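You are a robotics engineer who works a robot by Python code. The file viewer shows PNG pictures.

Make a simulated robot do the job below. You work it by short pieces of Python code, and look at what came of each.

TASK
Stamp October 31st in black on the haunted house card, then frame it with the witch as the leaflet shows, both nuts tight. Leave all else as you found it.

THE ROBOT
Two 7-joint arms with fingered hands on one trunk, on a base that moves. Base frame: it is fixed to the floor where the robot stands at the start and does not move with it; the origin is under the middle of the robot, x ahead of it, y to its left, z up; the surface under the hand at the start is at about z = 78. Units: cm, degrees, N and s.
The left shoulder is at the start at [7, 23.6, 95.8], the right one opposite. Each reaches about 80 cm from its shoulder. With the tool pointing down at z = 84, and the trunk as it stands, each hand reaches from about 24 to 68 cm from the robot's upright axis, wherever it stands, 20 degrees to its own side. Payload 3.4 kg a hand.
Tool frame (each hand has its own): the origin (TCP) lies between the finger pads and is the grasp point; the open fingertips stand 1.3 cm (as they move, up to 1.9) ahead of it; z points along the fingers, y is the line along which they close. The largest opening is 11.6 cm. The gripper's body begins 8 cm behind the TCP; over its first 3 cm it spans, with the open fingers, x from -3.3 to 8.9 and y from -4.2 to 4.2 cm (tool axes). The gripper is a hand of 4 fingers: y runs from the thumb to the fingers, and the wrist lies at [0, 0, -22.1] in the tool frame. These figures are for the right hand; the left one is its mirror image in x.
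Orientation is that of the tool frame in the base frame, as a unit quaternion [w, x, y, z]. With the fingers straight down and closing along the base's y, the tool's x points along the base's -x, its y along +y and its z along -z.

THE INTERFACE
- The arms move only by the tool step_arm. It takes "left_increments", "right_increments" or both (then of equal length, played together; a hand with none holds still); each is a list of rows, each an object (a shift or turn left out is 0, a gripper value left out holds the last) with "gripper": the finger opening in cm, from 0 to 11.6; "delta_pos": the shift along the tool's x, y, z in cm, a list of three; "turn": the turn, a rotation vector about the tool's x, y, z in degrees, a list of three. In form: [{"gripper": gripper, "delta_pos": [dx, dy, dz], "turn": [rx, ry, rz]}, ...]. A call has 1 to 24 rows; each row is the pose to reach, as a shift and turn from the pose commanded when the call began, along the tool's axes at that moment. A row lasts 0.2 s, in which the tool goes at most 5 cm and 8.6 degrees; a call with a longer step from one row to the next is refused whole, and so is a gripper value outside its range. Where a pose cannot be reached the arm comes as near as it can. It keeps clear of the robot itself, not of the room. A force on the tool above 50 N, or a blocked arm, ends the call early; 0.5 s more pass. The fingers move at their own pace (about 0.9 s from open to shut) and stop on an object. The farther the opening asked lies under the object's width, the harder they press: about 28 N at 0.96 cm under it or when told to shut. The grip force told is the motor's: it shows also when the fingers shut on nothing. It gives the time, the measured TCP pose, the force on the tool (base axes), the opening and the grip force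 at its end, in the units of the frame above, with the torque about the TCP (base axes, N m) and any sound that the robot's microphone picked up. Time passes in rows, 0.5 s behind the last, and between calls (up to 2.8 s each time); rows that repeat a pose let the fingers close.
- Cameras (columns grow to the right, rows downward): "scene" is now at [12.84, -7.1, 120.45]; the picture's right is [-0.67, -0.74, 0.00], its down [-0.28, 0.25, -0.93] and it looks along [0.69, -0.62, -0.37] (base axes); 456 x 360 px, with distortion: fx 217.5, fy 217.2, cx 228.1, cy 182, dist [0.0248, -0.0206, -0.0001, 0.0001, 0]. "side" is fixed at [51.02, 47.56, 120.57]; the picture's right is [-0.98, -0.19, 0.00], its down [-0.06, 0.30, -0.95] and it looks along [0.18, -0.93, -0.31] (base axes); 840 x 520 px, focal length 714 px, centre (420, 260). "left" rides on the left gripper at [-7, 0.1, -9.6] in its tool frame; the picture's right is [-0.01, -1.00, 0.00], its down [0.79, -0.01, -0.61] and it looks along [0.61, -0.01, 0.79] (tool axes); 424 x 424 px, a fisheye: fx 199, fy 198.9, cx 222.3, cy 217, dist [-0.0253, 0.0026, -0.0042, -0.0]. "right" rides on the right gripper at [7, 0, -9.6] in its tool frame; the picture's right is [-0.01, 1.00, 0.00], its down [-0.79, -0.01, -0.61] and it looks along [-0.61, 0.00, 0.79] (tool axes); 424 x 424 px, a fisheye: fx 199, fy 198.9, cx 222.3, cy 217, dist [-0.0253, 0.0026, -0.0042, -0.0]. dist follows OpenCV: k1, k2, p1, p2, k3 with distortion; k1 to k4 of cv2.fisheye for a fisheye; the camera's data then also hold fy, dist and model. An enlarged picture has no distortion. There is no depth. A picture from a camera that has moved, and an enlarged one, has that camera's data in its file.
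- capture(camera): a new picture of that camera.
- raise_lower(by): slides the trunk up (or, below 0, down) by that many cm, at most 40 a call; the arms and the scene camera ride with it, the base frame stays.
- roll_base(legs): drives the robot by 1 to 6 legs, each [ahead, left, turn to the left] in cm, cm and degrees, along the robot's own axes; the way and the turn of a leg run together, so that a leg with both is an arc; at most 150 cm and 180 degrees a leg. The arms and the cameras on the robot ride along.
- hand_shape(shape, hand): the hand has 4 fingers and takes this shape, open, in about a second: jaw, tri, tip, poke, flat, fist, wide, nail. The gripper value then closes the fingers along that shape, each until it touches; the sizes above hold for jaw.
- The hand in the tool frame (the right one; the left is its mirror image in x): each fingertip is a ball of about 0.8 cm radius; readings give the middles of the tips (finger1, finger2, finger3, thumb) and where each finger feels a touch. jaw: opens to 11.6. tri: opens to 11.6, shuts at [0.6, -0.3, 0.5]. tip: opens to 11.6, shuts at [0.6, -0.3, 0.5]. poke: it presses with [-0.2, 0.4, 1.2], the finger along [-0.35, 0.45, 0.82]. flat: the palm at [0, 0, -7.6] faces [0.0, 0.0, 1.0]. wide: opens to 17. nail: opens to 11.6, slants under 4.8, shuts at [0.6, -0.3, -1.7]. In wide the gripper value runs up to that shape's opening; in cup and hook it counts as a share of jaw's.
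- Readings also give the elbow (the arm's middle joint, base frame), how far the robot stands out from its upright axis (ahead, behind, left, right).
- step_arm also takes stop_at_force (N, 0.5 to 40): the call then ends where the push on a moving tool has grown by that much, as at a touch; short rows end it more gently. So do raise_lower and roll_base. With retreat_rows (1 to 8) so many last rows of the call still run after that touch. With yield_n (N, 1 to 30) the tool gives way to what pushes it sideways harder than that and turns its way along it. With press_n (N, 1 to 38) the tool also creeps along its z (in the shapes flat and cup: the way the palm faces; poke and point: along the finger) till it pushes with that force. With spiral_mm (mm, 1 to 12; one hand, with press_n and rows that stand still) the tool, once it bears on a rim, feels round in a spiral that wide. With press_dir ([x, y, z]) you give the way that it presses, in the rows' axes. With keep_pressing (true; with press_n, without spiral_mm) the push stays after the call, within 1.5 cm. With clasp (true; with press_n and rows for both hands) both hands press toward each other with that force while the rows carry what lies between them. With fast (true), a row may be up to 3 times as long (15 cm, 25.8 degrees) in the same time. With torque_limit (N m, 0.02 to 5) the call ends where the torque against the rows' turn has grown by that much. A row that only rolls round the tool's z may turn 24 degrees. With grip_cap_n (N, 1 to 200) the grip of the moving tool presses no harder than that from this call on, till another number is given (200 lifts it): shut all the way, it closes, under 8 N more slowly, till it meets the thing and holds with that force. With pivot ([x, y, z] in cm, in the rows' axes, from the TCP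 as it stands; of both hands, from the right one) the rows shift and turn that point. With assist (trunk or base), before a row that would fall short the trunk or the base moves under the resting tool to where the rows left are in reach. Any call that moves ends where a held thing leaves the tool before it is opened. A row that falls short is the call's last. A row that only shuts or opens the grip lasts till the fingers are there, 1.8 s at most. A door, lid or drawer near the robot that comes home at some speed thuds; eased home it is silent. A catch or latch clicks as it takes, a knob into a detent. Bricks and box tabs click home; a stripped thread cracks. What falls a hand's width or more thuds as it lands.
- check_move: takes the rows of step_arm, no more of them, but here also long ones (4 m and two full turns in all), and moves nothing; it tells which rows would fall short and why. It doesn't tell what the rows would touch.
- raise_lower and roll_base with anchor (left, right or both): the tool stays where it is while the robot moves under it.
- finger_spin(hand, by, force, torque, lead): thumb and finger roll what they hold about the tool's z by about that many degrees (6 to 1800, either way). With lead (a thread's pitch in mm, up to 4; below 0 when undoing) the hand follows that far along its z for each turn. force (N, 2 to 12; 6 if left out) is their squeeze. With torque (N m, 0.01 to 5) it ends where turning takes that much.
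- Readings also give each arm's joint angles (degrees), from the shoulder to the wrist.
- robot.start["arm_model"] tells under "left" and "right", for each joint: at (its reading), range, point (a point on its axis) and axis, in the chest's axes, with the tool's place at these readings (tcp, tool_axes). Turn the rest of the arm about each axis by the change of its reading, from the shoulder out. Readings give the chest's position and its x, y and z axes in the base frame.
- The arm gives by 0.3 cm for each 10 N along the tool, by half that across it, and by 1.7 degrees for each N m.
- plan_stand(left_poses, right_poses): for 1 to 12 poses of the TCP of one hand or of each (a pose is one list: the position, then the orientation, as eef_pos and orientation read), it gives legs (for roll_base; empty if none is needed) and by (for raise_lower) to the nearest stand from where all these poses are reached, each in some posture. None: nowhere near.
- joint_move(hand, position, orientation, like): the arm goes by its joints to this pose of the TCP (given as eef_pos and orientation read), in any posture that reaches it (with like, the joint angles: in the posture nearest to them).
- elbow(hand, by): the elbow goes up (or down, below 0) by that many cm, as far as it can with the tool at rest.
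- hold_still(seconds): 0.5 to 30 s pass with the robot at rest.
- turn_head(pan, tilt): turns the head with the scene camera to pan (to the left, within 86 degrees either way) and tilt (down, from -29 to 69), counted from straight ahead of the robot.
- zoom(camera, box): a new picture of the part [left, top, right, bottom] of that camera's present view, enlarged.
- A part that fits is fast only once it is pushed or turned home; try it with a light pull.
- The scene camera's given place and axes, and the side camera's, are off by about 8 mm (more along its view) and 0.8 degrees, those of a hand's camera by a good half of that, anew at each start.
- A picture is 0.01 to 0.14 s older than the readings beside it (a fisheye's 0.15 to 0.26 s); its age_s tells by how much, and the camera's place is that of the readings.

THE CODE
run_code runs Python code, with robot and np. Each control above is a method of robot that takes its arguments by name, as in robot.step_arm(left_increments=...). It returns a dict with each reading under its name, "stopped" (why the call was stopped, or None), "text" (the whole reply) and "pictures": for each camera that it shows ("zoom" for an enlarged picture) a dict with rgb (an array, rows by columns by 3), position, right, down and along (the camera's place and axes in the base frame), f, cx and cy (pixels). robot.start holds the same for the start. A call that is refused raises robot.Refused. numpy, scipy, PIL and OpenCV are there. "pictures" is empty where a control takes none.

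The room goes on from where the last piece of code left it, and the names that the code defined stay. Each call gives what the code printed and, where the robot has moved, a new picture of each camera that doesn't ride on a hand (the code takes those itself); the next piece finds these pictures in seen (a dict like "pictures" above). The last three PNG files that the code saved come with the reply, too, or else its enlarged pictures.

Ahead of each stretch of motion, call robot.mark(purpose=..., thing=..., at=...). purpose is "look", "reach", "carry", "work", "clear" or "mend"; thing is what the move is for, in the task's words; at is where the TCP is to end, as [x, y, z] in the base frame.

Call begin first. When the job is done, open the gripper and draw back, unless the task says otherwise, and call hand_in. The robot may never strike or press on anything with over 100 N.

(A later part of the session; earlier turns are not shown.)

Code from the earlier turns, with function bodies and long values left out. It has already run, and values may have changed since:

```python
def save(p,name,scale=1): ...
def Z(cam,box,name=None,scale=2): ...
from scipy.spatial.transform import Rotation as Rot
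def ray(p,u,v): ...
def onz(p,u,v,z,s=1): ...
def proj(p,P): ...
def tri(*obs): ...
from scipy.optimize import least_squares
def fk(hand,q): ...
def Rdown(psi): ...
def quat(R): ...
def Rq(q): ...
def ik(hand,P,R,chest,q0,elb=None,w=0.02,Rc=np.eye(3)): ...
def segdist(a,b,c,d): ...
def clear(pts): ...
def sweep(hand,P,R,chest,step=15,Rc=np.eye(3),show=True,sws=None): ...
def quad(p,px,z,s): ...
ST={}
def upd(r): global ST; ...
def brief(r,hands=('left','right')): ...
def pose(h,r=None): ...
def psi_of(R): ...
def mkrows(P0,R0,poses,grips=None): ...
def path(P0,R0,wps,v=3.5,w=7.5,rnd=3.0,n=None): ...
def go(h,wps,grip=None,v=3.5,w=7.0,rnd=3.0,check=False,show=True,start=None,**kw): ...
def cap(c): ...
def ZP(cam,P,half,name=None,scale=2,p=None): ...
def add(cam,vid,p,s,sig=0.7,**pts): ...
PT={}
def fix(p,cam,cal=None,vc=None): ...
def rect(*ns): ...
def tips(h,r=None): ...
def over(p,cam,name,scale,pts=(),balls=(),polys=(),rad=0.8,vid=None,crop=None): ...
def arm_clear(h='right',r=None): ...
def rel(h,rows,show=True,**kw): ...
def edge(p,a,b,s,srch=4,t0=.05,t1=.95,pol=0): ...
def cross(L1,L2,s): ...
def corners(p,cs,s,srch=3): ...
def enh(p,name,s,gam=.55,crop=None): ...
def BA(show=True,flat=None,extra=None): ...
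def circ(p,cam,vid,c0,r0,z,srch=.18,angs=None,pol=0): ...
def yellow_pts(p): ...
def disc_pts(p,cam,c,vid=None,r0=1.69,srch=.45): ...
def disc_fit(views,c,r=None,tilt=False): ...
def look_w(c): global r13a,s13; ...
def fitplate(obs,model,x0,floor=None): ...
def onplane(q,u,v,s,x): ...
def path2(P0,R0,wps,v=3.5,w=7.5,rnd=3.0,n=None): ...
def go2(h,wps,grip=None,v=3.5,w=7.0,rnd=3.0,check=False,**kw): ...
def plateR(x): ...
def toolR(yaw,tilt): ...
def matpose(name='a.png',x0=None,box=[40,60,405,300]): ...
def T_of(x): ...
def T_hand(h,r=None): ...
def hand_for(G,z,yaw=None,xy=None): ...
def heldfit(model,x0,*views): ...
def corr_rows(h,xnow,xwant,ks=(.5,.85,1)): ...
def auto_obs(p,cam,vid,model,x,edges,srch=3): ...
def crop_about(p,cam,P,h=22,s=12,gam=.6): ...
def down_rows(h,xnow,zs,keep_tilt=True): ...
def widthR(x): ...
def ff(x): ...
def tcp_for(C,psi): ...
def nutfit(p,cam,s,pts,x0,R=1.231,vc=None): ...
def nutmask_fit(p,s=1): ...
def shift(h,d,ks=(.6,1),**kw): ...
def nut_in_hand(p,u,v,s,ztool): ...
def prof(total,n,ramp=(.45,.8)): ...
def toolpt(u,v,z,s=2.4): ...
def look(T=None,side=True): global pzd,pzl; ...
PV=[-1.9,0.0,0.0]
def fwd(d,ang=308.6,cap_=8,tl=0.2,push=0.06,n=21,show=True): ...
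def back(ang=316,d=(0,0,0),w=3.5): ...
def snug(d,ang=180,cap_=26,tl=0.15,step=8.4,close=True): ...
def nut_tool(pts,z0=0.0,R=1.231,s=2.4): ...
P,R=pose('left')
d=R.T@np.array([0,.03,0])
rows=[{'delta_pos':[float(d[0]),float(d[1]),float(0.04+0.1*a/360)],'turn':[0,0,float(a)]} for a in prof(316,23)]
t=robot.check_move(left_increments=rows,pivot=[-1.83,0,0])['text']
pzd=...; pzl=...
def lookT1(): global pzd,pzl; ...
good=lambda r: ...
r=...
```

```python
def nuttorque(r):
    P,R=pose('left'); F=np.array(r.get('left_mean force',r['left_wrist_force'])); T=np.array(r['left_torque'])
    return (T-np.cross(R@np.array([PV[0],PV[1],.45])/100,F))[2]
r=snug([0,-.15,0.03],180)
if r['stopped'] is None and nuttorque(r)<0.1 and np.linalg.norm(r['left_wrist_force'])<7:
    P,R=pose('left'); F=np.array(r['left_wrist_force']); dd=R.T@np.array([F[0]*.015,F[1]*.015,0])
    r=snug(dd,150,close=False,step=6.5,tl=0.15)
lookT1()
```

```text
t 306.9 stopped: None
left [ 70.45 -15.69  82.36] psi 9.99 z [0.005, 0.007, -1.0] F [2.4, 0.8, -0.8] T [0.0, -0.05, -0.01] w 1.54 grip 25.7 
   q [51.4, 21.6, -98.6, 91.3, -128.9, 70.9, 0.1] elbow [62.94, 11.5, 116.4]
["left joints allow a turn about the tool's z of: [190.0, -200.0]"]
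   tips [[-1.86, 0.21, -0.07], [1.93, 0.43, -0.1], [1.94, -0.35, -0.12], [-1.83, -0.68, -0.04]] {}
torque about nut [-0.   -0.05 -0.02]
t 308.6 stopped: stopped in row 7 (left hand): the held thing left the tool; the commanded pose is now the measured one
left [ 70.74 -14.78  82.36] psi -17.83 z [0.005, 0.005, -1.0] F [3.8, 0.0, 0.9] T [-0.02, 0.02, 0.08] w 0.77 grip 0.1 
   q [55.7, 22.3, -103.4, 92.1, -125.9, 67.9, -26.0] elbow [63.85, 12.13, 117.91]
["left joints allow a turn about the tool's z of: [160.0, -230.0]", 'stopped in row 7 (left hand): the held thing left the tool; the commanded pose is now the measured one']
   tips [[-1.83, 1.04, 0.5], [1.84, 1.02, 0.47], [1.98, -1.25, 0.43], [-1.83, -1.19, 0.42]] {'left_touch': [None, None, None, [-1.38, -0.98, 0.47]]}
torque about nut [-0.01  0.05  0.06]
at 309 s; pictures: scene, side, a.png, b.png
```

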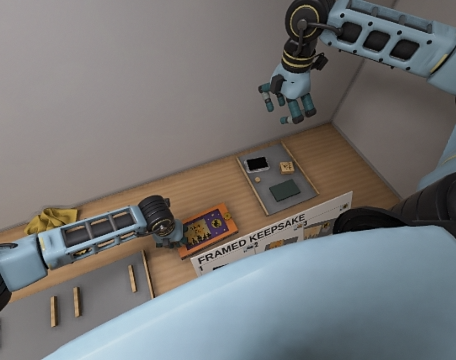

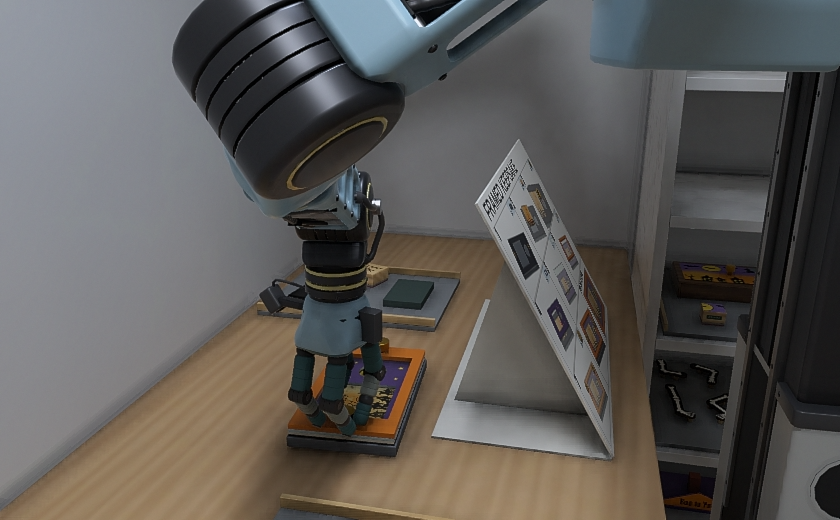

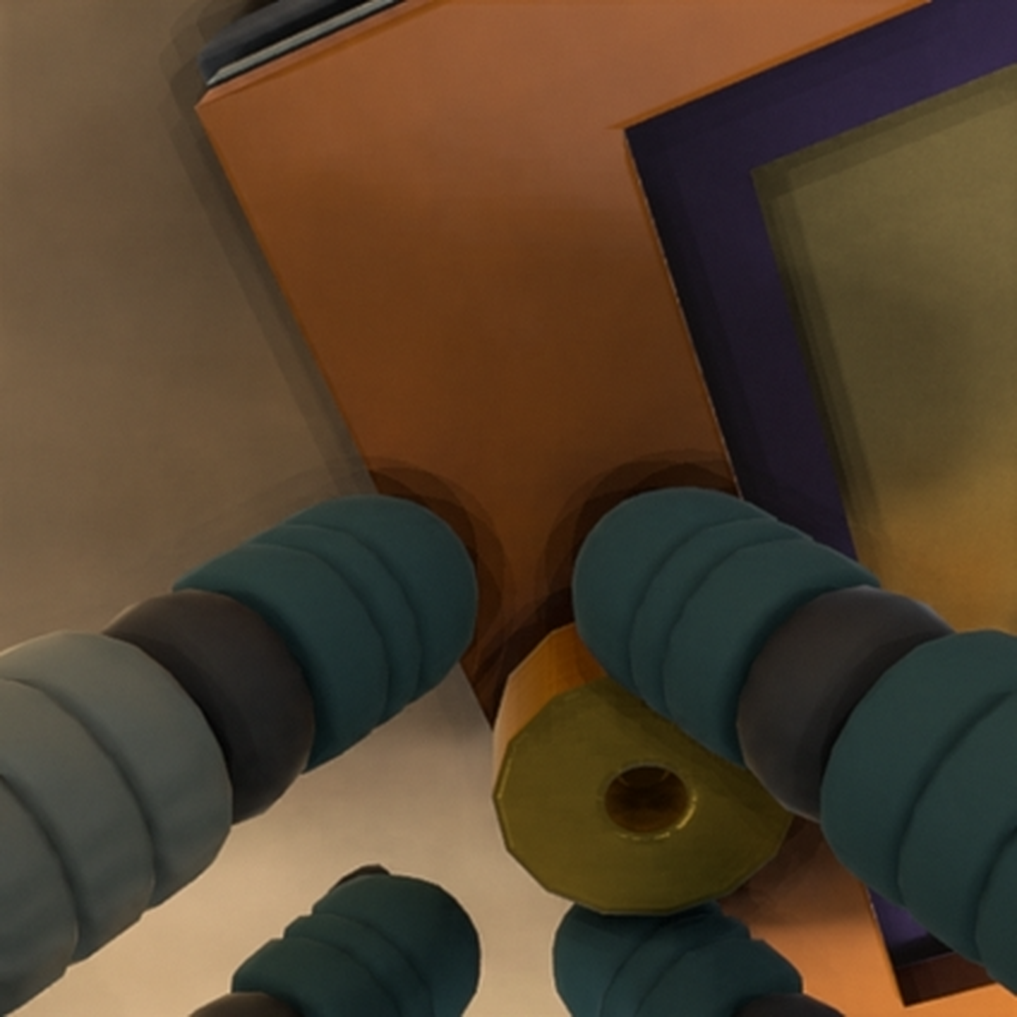

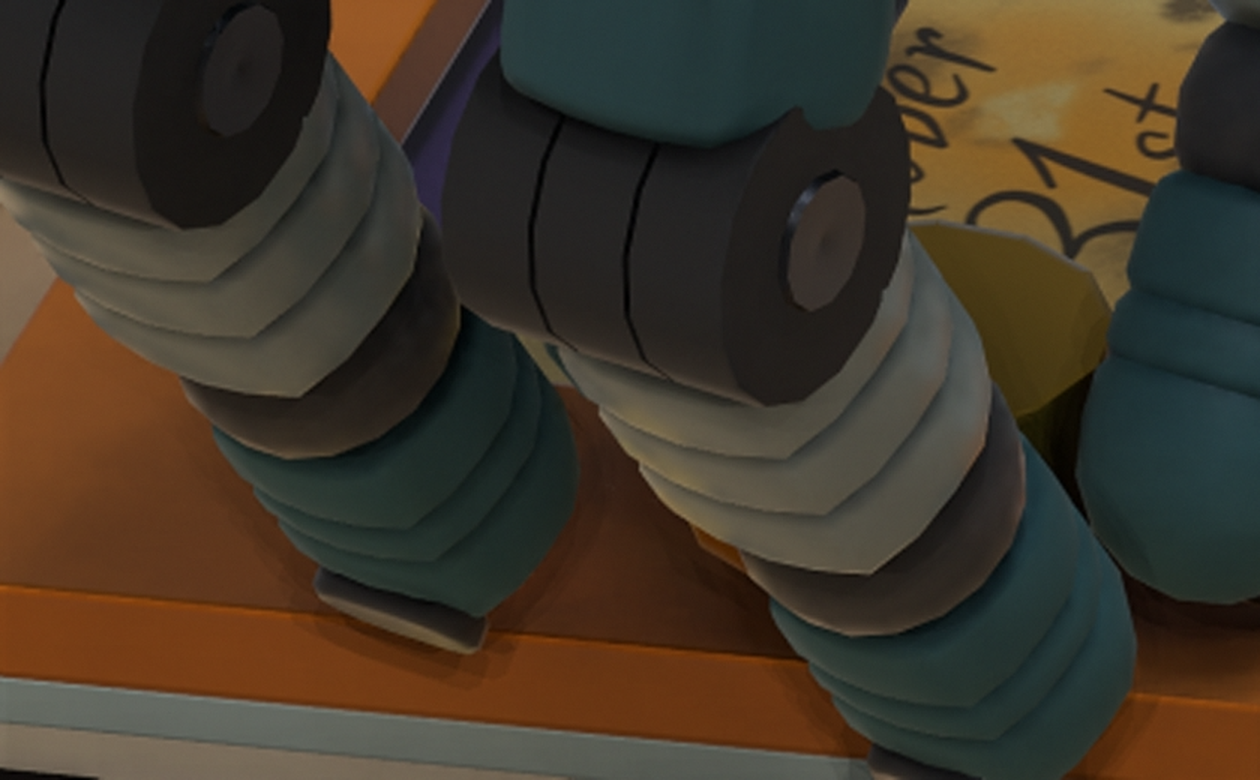

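```python
pts=[(510,742),(552,702),(497,795),(509,848),(546,891),(603,913),(668,914),(732,893),(775,853)]
print(toolpt(648,799,0.05), toolpt(648,799,0.15))
c0=toolpt(648,799,0.1)
f=lambda x: np.array([np.linalg.norm((toolpt(u,v,x[2])-x)[:2])-1.231 for u,v in pts])
s_=least_squares(f,c0); print(s_.x,s_.fun.round(2)); nt=s_.x
ang=[np.degrees(np.arctan2(*(toolpt(u,v,nt[2])-nt)[1::-1])) for u,v in pts]
a0=np.degrees(np.angle(np.mean(np.exp(1j*np.radians(np.array(ang)-180)*14))))/14; print('flats',a0)
print(ST['left_fingertips'])
pzd=Z('side',[260,330,460,480],'b.png',1.3); pzs=ZP('scene',[71,-24,81.5],40,'c.png',2.5)
```

```text
[-0.31 -1.18  0.05] [-0.24 -1.19  0.15]
[-0.33 -1.16 -0.  ] [ 0.02 -0.   -0.02 -0.01  0.01  0.   -0.    0.01 -0.01]
flats -11.96221257873503
[[-1.83, 1.04, 0.5], [1.84, 1.02, 0.47], [1.98, -1.25, 0.43], [-1.83, -1.19, 0.42]]
at 309 s; pictures: b.png, c.png
```

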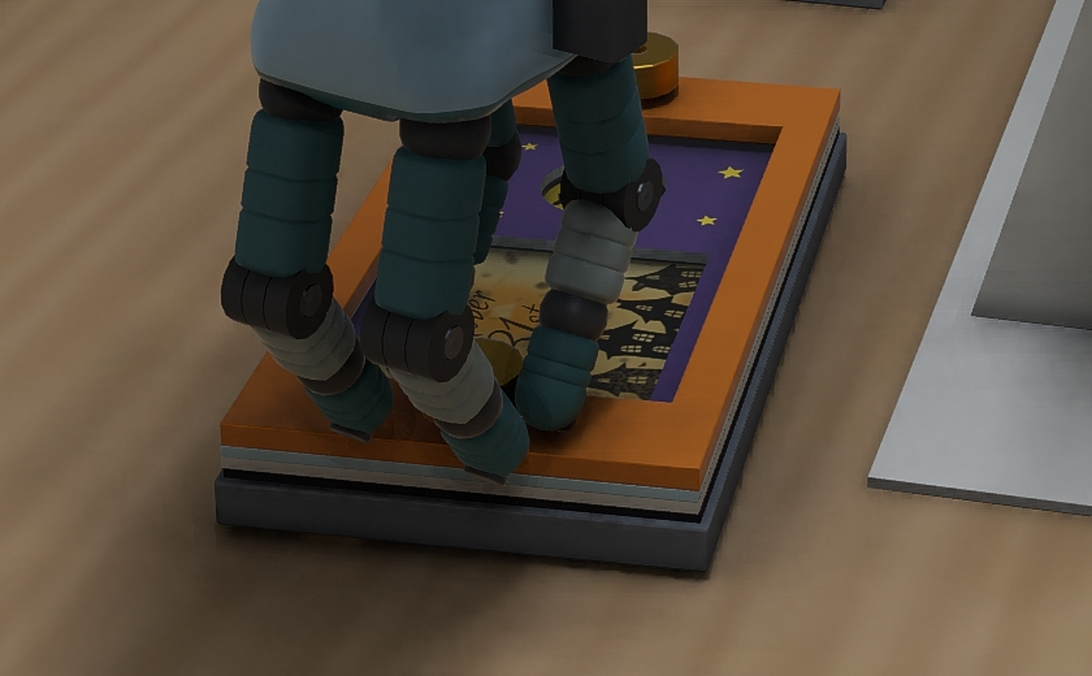

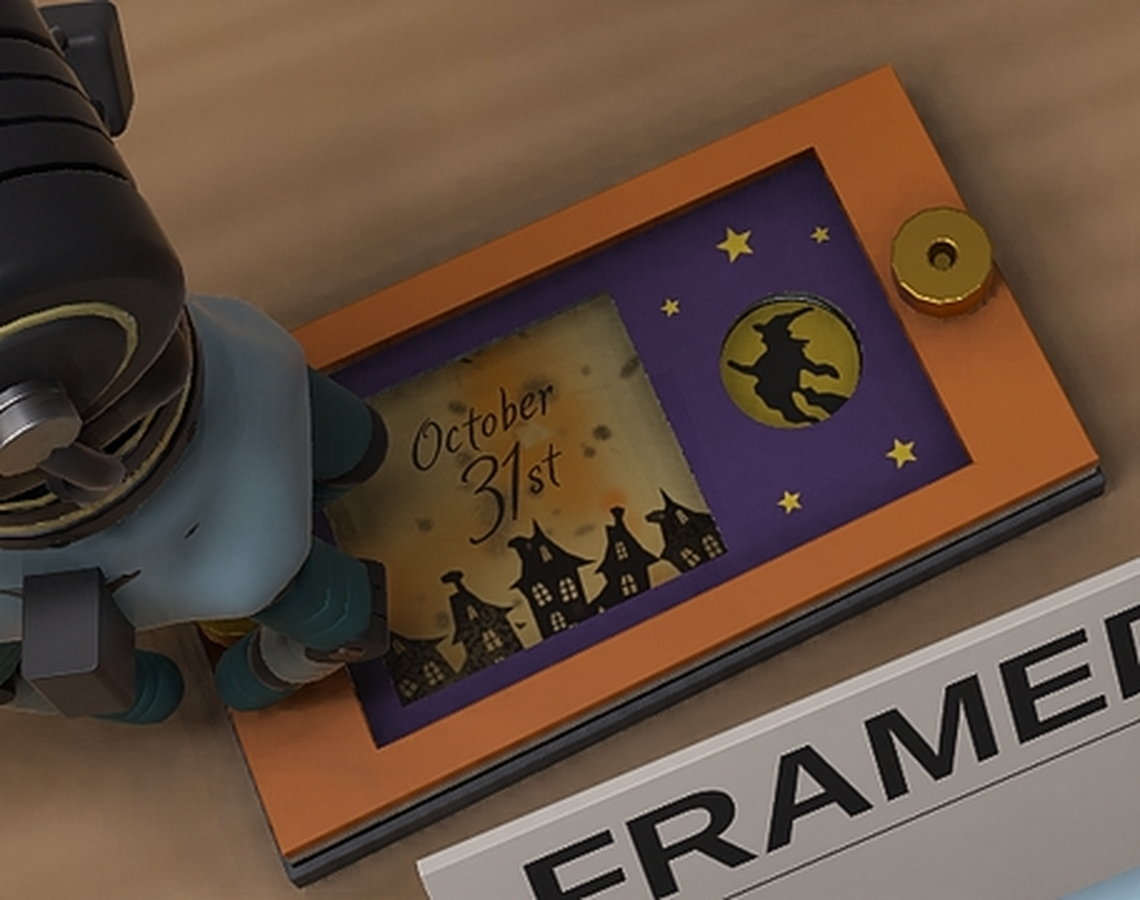

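```python
robot.mark(purpose='mend',thing='second brass nut',at=[71.6,-16.9,82.4])
Cn=np.array([-.29,-1.05,0]); want=np.array([-2.0,0,0])
rows=[{'delta_pos':[-.3,0,0]},{'delta_pos':[-.3,0,0],'gripper':6.0}]
hs=np.array([.01,-1.05,0])
ths=np.r_[0,0,prof(-140.6,9,(.5,))]
for i,a in enumerate(ths):
    k=min(1,(i+1)/3); nh=hs+(want-hs)*k
    dp=Cn-Rot.from_euler('z',a,degrees=True).as_matrix()@nh
    row={'delta_pos':[float(x) for x in dp],'turn':[0,0,float(a)]}
    if i>=5: row['gripper']=3.6
    rows.append(row)
print(np.array([r_['delta_pos'] for r_ in rows]).round(2))
r=rel('left',rows,fast=True,grip_cap_n=16)
pzl=Z('left',[162,120,282,240],'a.png',2.4); pzd=ZP('side',[70.6,-15.3,82],34,'b.png',1.5)
```

```text
[[-0.3   0.    0.  ]
 [-0.3   0.    0.  ]
 [ 0.37 -0.35  0.  ]
 [ 1.04 -0.7   0.  ]
 [ 1.69 -1.36  0.  ]
 [ 1.5  -1.94  0.  ]
 [ 1.15 -2.44  0.  ]
 [ 0.66 -2.81  0.  ]
 [ 0.09 -3.01  0.  ]
 [-0.52 -3.04  0.  ]
 [-1.11 -2.87  0.  ]
 [-1.62 -2.54  0.  ]
 [-1.84 -2.32  0.  ]]
t 312.2 stopped: None
left [ 71.67 -17.59  82.25] psi 123.18 z [0.0, 0.004, -1.0] F [0.0, -0.3, -0.2] T [0.0, -0.02, 0.01] w 3.54 grip 0.1 
   q [33.4, 15.8, -74.6, 85.5, -143.7, 82.3, 99.7] elbow [58.12, 9.06, 110.8]
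["left joints allow a turn about the tool's z of: [290.0, -80.0]"]
   tips [[-1.86, 2.51, 0.49], [1.91, 2.59, 0.49], [1.89, -2.57, 0.52], [-1.79, -2.64, 0.56]] {}
at 312 s; pictures: scene, side, a.png, b.png
```

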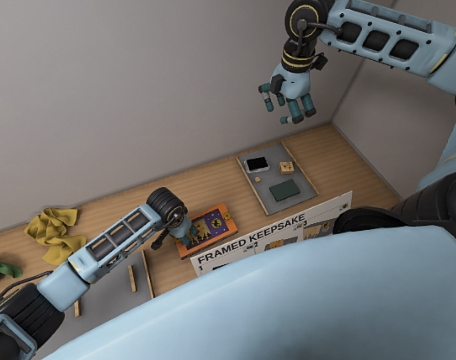

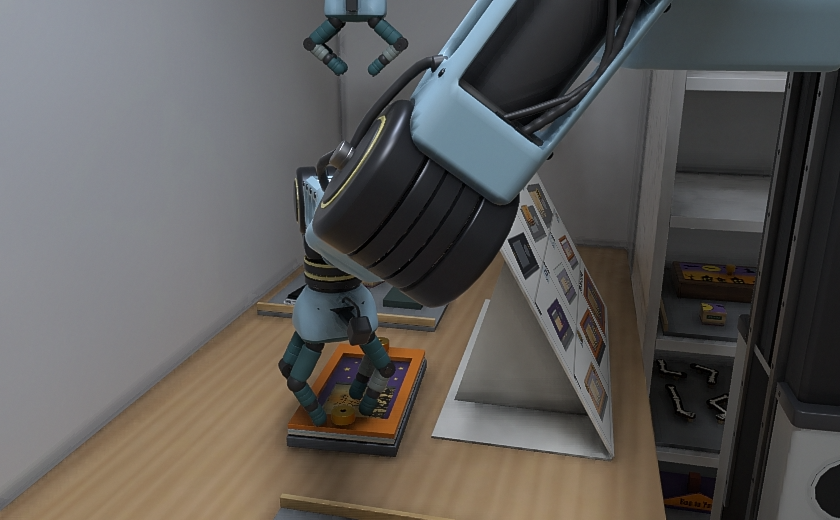

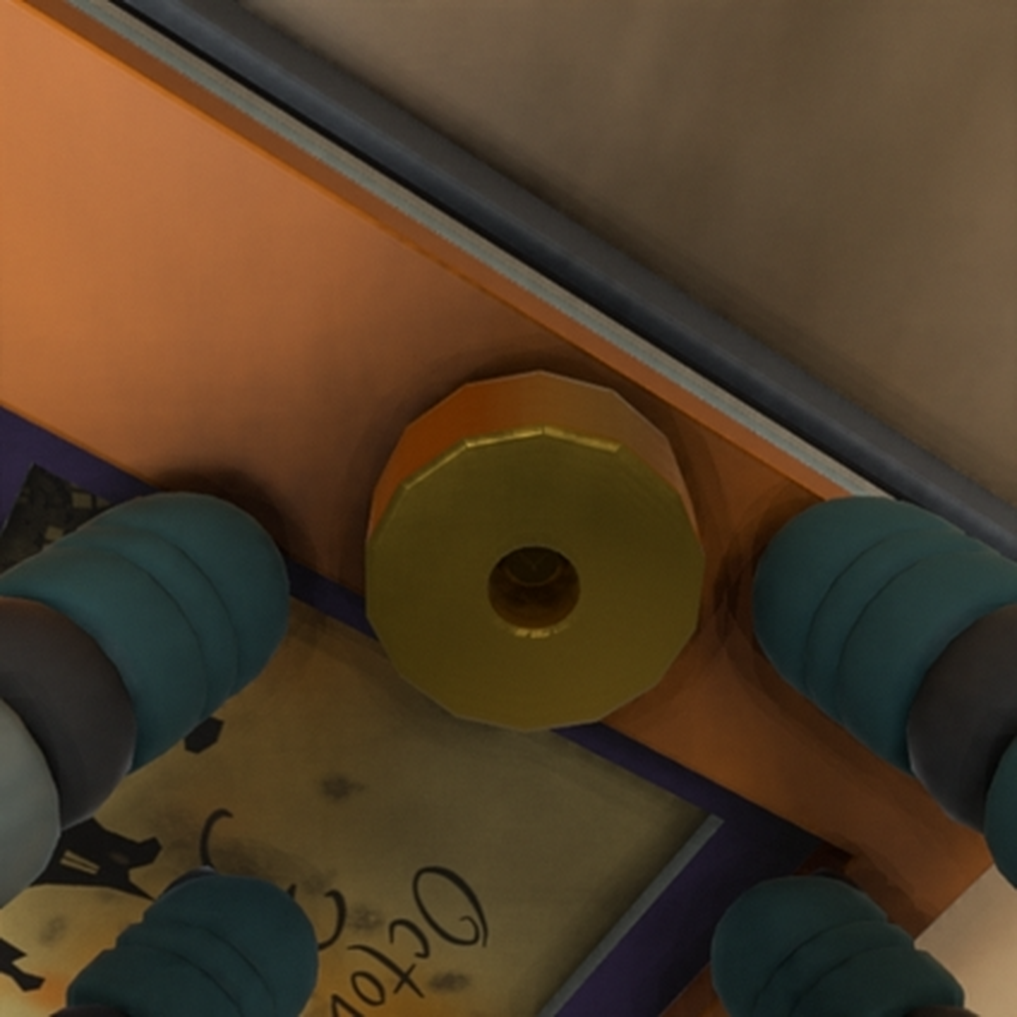

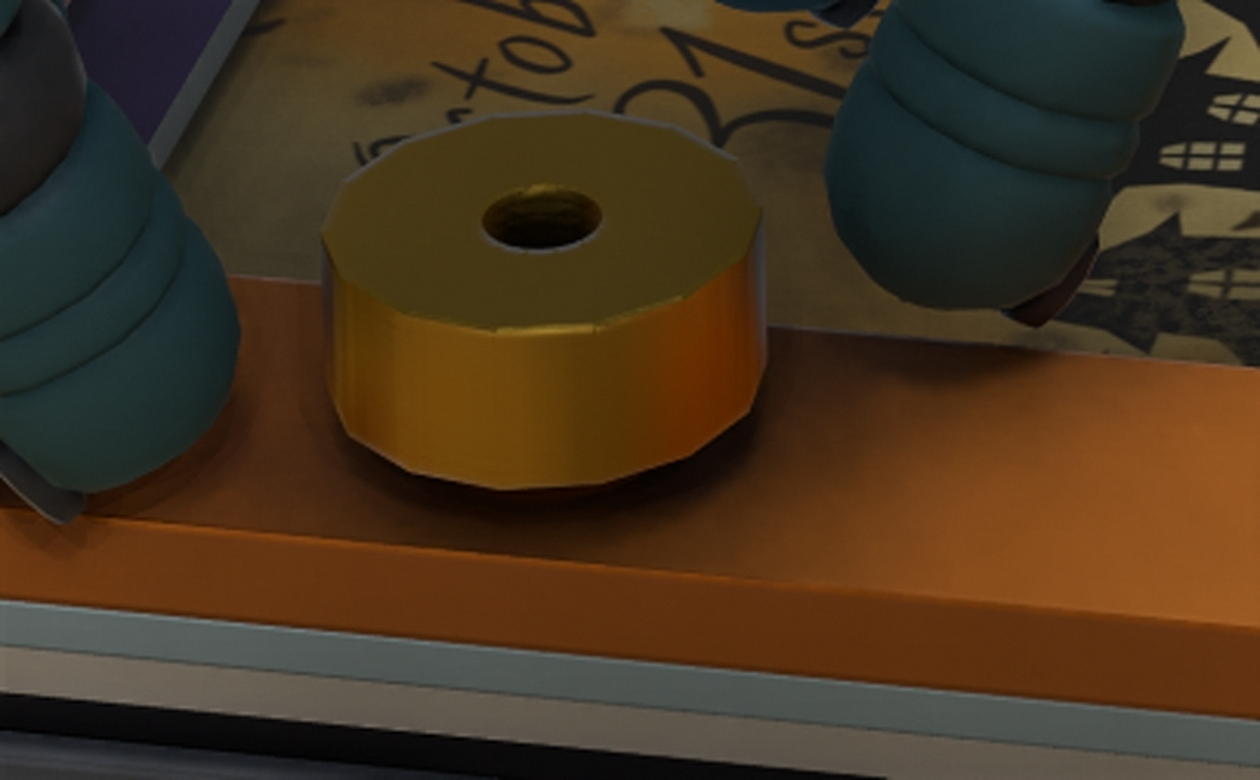

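```python
pts=[(542,427),(620,446),(677,493),(705,557),(697,624),(660,682),(602,719),(532,731),(463,716),(406,676),(370,617),(366,550),(400,484),(462,440)]
nt=nut_tool(pts,-0.1); d=nt-np.array([-1.99,-.11,0.0]); print(nt,d)
assert np.abs(d).max()<.45
robot.mark(purpose='work',thing='second brass nut',at=[70.6,-15.4,82.3])
d=[float(x) for x in d]
rows=[{'delta_pos':d},{'delta_pos':d,'gripper':1.2}]+[{'delta_pos':[d[0],d[1],d[2]+float(0.07*a/360)],'turn':[0,0,float(a)]} for a in np.linspace(0,120,16)[1:]]
PV=[-1.93,0,0]
r=rel('left',rows,pivot=PV,grip_cap_n=9,torque_limit=0.11); print('nut torque',nuttorque(r))
pzl=Z('left',[162,120,282,240],'a.png',2.4); pzd=ZP('side',[70.6,-15.3,82],34,'b.png',1.5)
```

```text
[-2.31 -0.23 -0.11] [-0.32 -0.12 -0.11]
t 316.6 stopped: None
left [ 68.64 -15.85  82.41] psi 2.98 z [0.008, 0.008, -1.0] F [2.7, -3.2, -0.6] T [0.01, 0.01, 0.08] w 1.75 grip 8.8 
   q [51.3, 22.2, -100.3, 94.7, -130.7, 71.3, -3.3] elbow [62.78, 11.77, 116.2]
["left joints allow a turn about the tool's z of: [190.0, -200.0]"]
   tips [[-1.82, 1.66, 0.38], [1.91, 0.66, 0.11], [1.88, -0.59, 0.12], [-1.93, -1.77, 0.42]] {'left_touch': [[-1.94, 1.02, 0.3], None, None, [-1.86, -1.24, 0.41]]}
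nut torque 0.1445925032277148
at 317 s; pictures: scene, side, a.png, b.png
```

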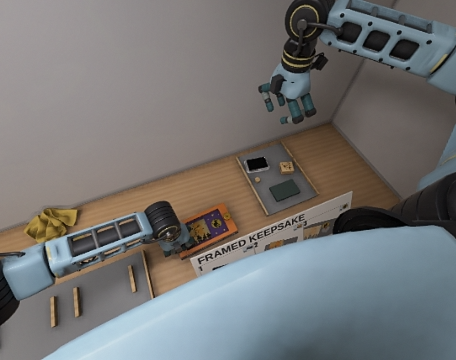

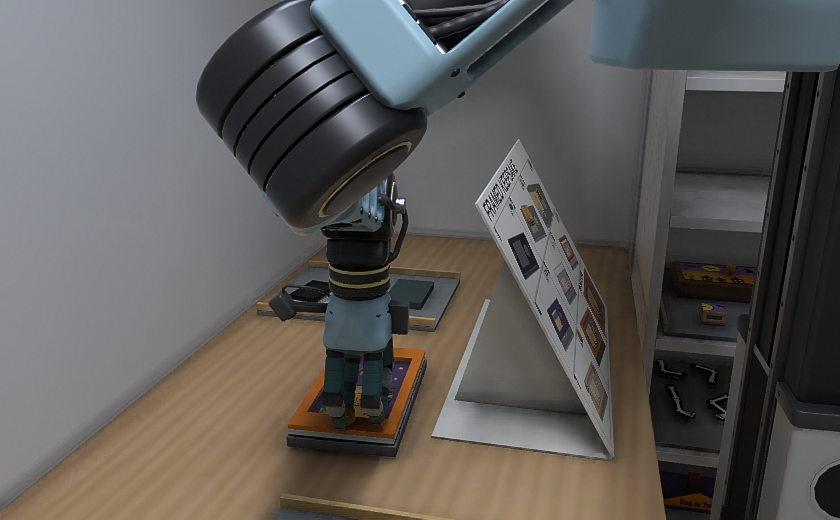

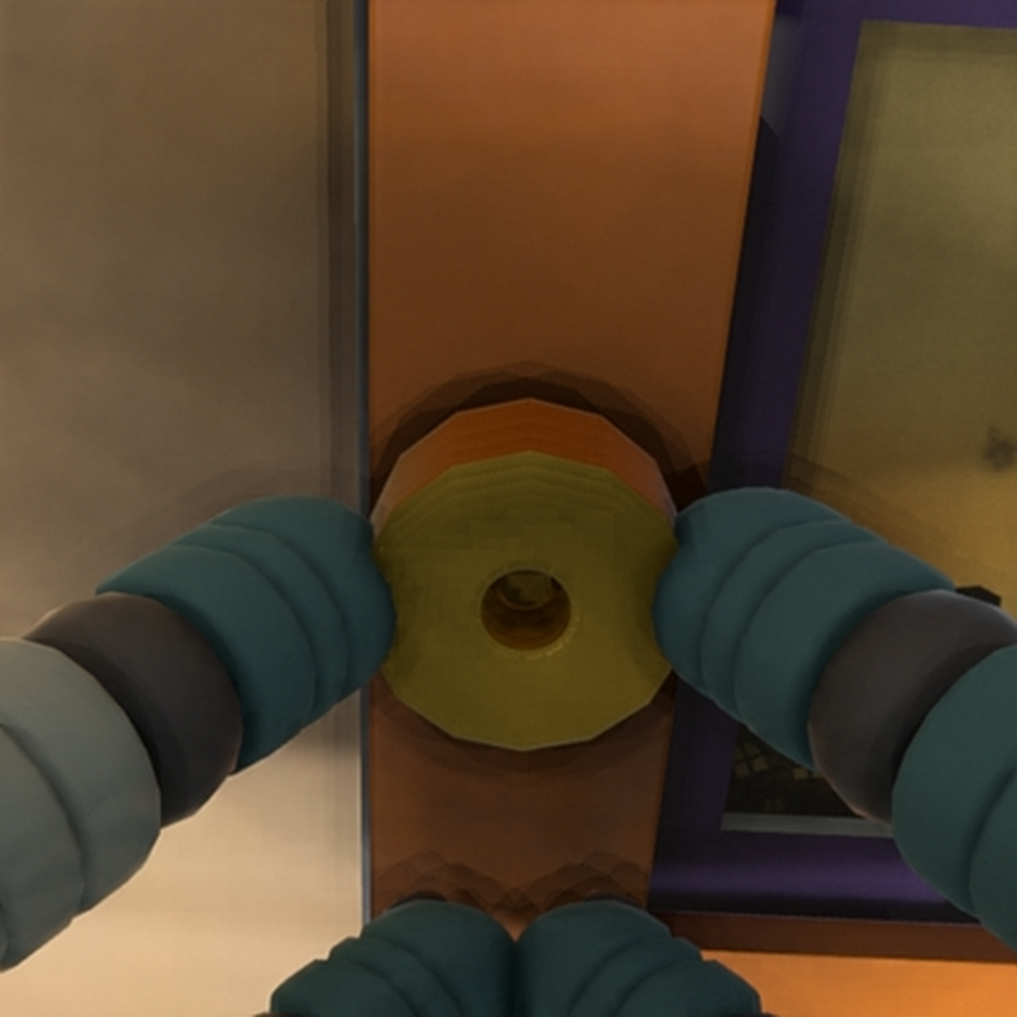

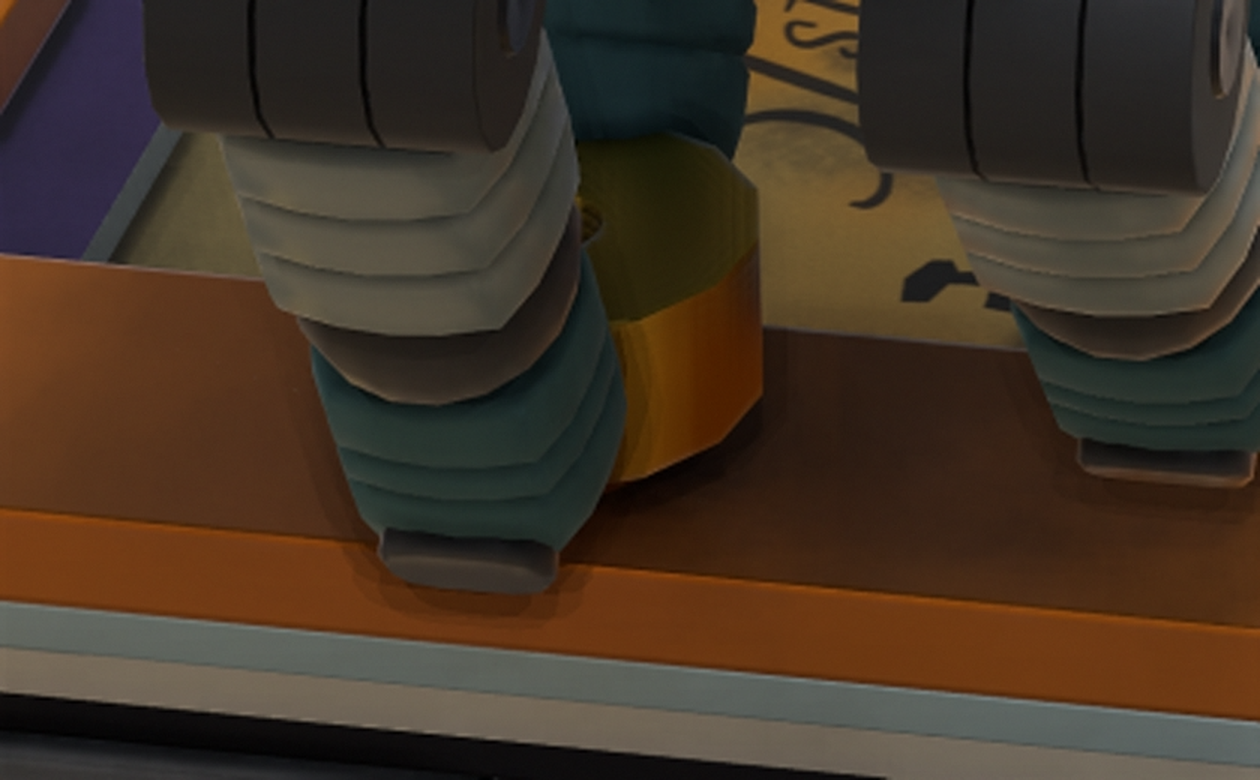

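```python
P,R=pose('left'); dd=[float(x) for x in R.T@np.array([.05,-.07,0])]
rows=[{'delta_pos':dd}]+[{'delta_pos':dd,'turn':[0,0,a]} for a in (3.,6.,9.,12.,14.,14.,14.)]
r=rel('left',rows,pivot=PV,grip_cap_n=18,torque_limit=0.3); print(r.get('left_mean force'),'nut torque',nuttorque(r))
pzl=Z('left',[162,120,282,240],'a.png',2.4); pzd=Z('side',[260,330,460,480],'b.png',1.3)
```

```text
t 318.7 stopped: None
left [ 68.71 -15.27  82.35] psi -10.90 z [0.005, 0.008, -1.0] F [1.9, -2.2, 0.5] T [-0.01, 0.03, 0.15] w 1.67 grip 14.5 
   q [53.6, 22.4, -102.7, 94.8, -128.6, 69.7, -16.6] elbow [63.3, 12.11, 116.63]
["left joints allow a turn about the tool's z of: [170.0, -220.0]"]
   tips [[-1.82, 1.66, 0.38], [1.86, 0.56, 0.03], [1.93, -0.5, -0.05], [-1.93, -1.77, 0.42]] {'left_touch': [[-1.82, 1.14, 0.38], None, None, [-1.85, -1.2, 0.41]]}
[1.58, -2.42, 0.1] nut torque 0.19020392213261728
at 319 s; pictures: scene, side, a.png, b.png
```

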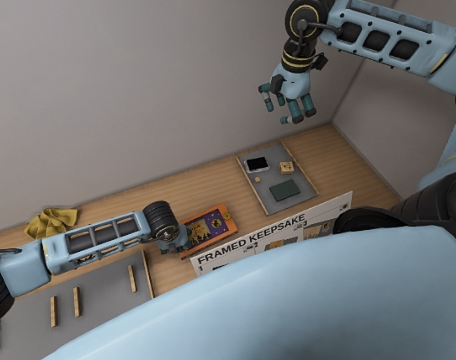

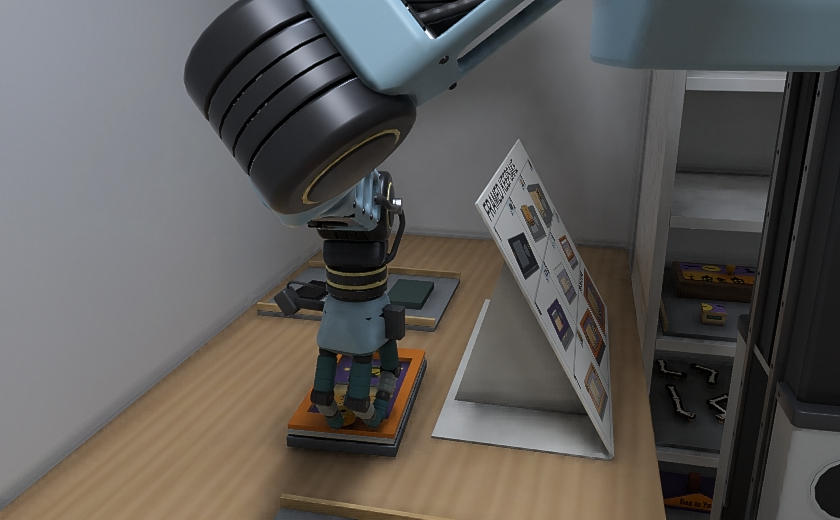

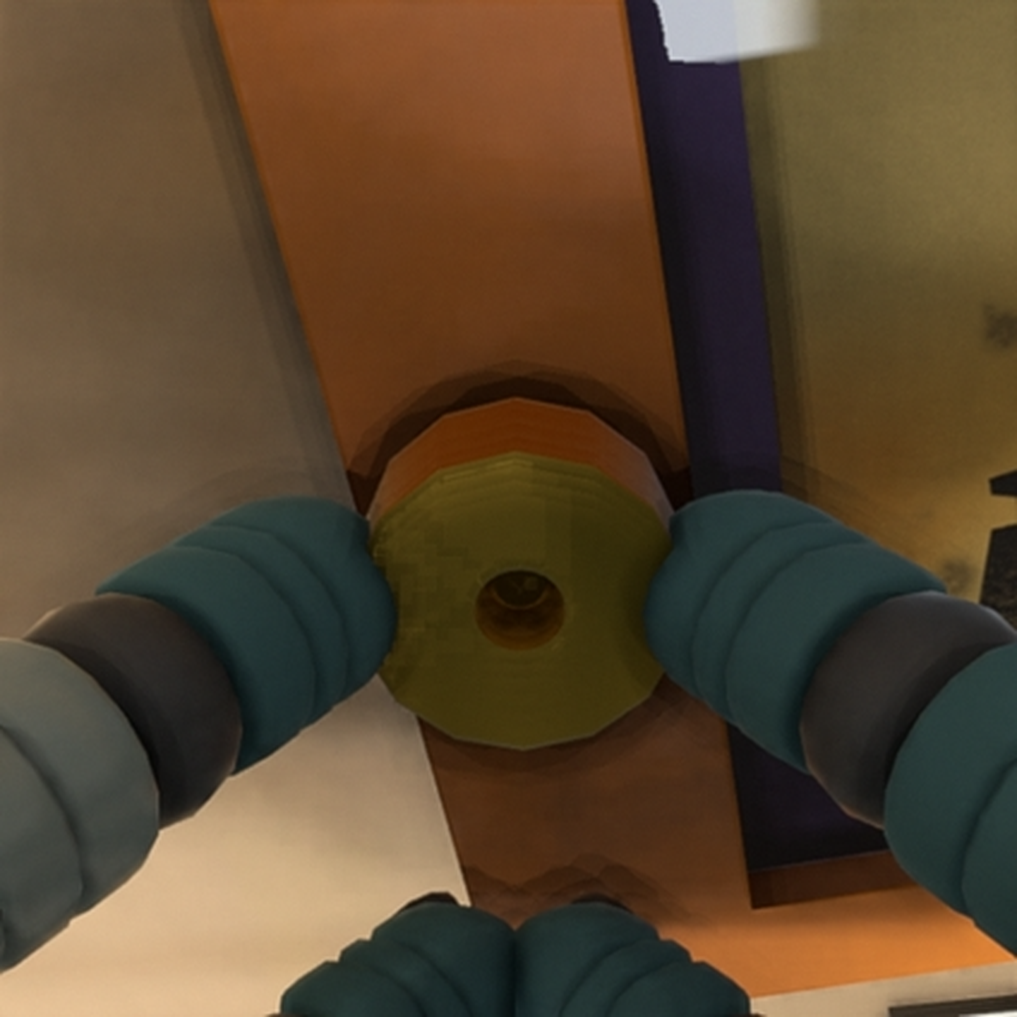

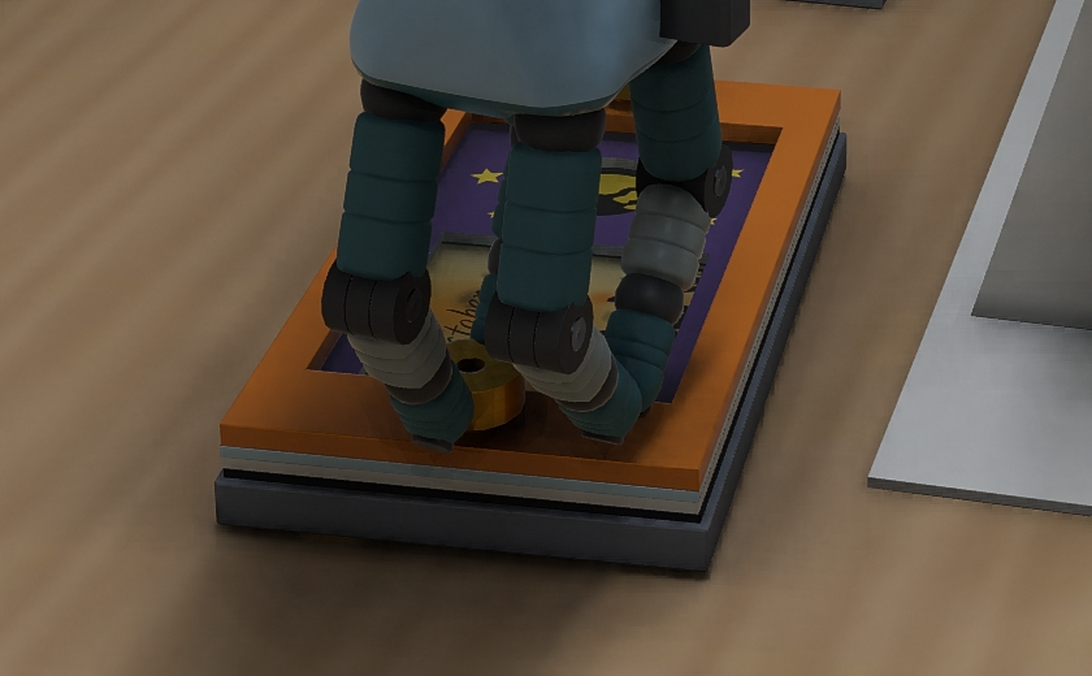

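```python
P,R=pose('left'); dd=[float(x) for x in R.T@np.array([.03,-.05,0])]
rows=[{'delta_pos':dd,'gripper':0.85}]+[{'delta_pos':dd,'turn':[0,0,a]} for a in (3.,6.,9.,12.,15.,17.,17.,17.)]
r=rel('left',rows,pivot=PV,grip_cap_n=22,torque_limit=0.22); print(r.get('left_mean force'),'nut torque',nuttorque(r))
pzl=Z('left',[162,120,282,240],'a.png',2.4); pzd=Z('side',[260,330,460,480],'b.png',1.3)
```

```text
t 321.2 stopped: None
left [ 68.96 -14.83  82.42] psi -27.43 z [0.004, 0.007, -1.0] F [-2.3, -1.3, 0.3] T [0.01, 0.04, 0.23] w 1.67 grip 22.6 
   q [56.3, 22.6, -105.7, 95.0, -126.8, 67.7, -32.3] elbow [64.09, 12.16, 117.76]
["left joints allow a turn about the tool's z of: [150.0, -240.0]"]
   tips [[-1.82, 1.66, 0.38], [1.88, 0.44, 0.02], [1.93, -0.5, -0.05], [-1.94, -1.6, 0.39]] {'left_touch': [[-1.92, 1.15, 0.36], None, None, [-1.77, -1.16, 0.33]]}
[-1.24, -1.5, 0.43] nut torque 0.26670549926478465
at 321 s; pictures: scene, side, a.png, b.png
```

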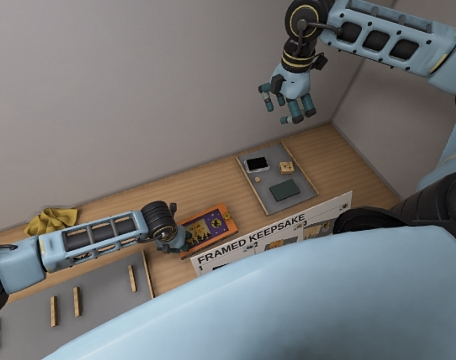

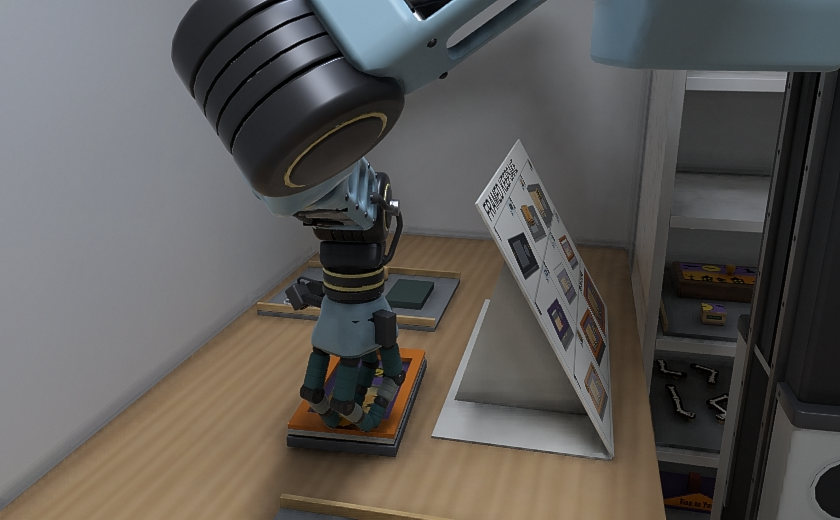

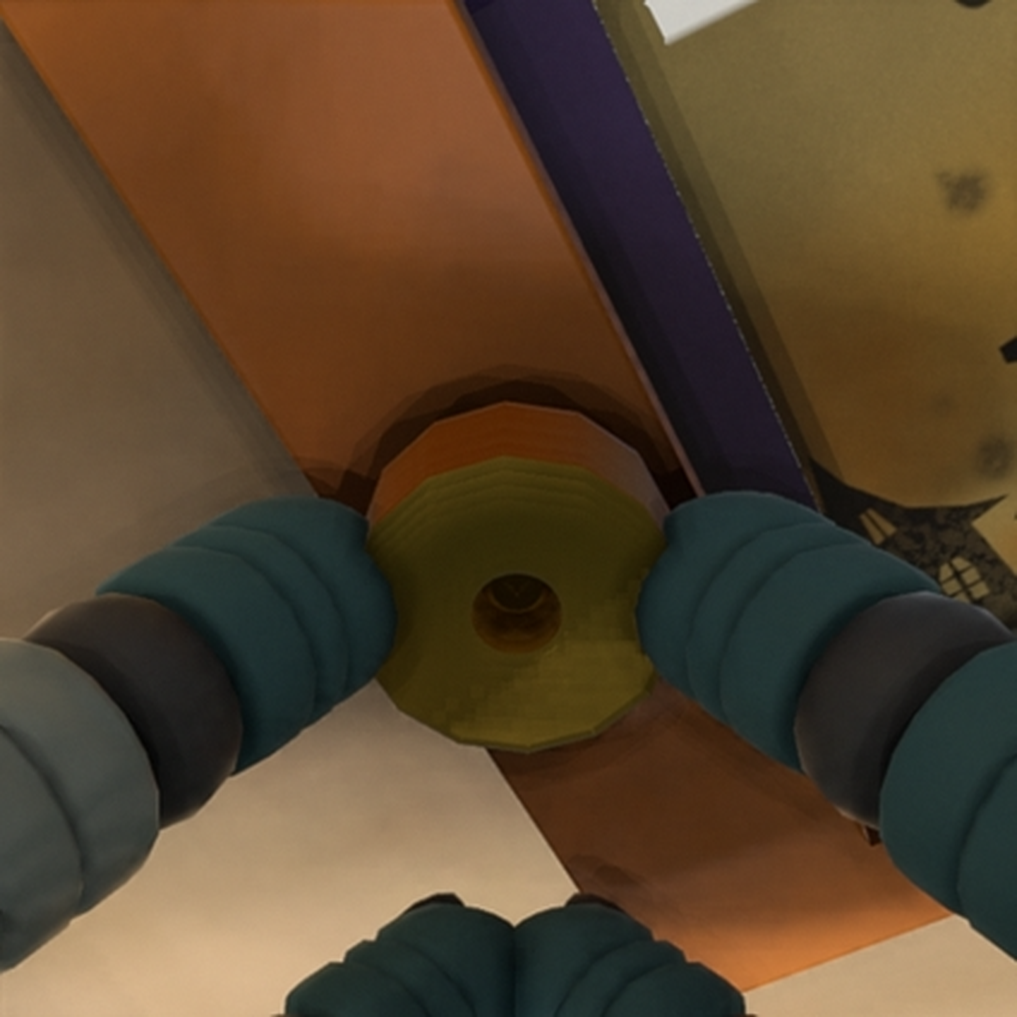

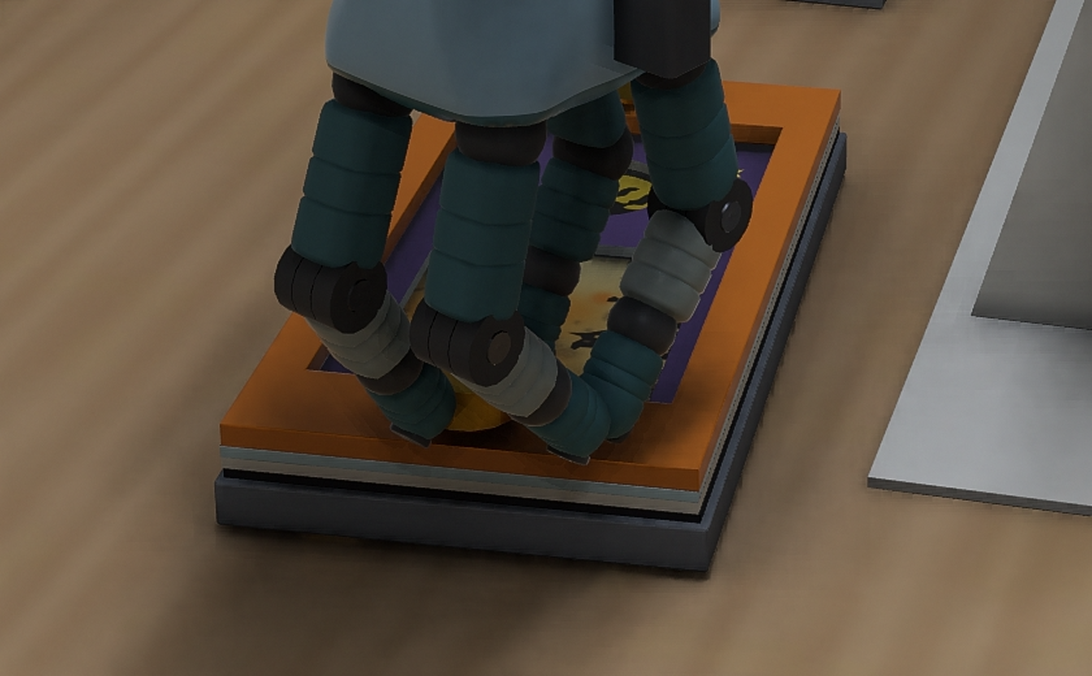

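```python
rows=[{'turn':[0,0,a]} for a in (3.,6.,9.,12.,14.,14.,14.)]
r=rel('left',rows,pivot=PV,torque_limit=0.2); print(r.get('left_mean force'),'nut torque',nuttorque(r))
pzl=Z('left',[162,120,282,240],'a.png',2.4); pzd=Z('side',[260,330,460,480],'b.png',1.3)
```

```text
t 323.2 stopped: None
left [ 69.15 -14.51  82.38] psi -41.47 z [0.007, 0.006, -1.0] F [-2.1, -1.8, 0.7] T [-0.01, 0.03, 0.32] w 1.68 grip 22.4 
   q [58.5, 22.7, -108.1, 95.2, -125.3, 66.0, -45.6] elbow [64.55, 12.19, 118.38]
["left joints allow a turn about the tool's z of: [140.0, -250.0]"]
   tips [[-1.82, 1.66, 0.38], [1.88, 0.44, 0.02], [1.93, -0.5, -0.05], [-1.94, -1.6, 0.39]] {'left_touch': [[-1.87, 1.2, 0.41], None, None, [-1.77, -1.18, 0.4]]}
[-0.73, -1.85, -0.02] nut torque 0.35611773329391605
at 323 s; pictures: scene, side, a.png, b.png
```

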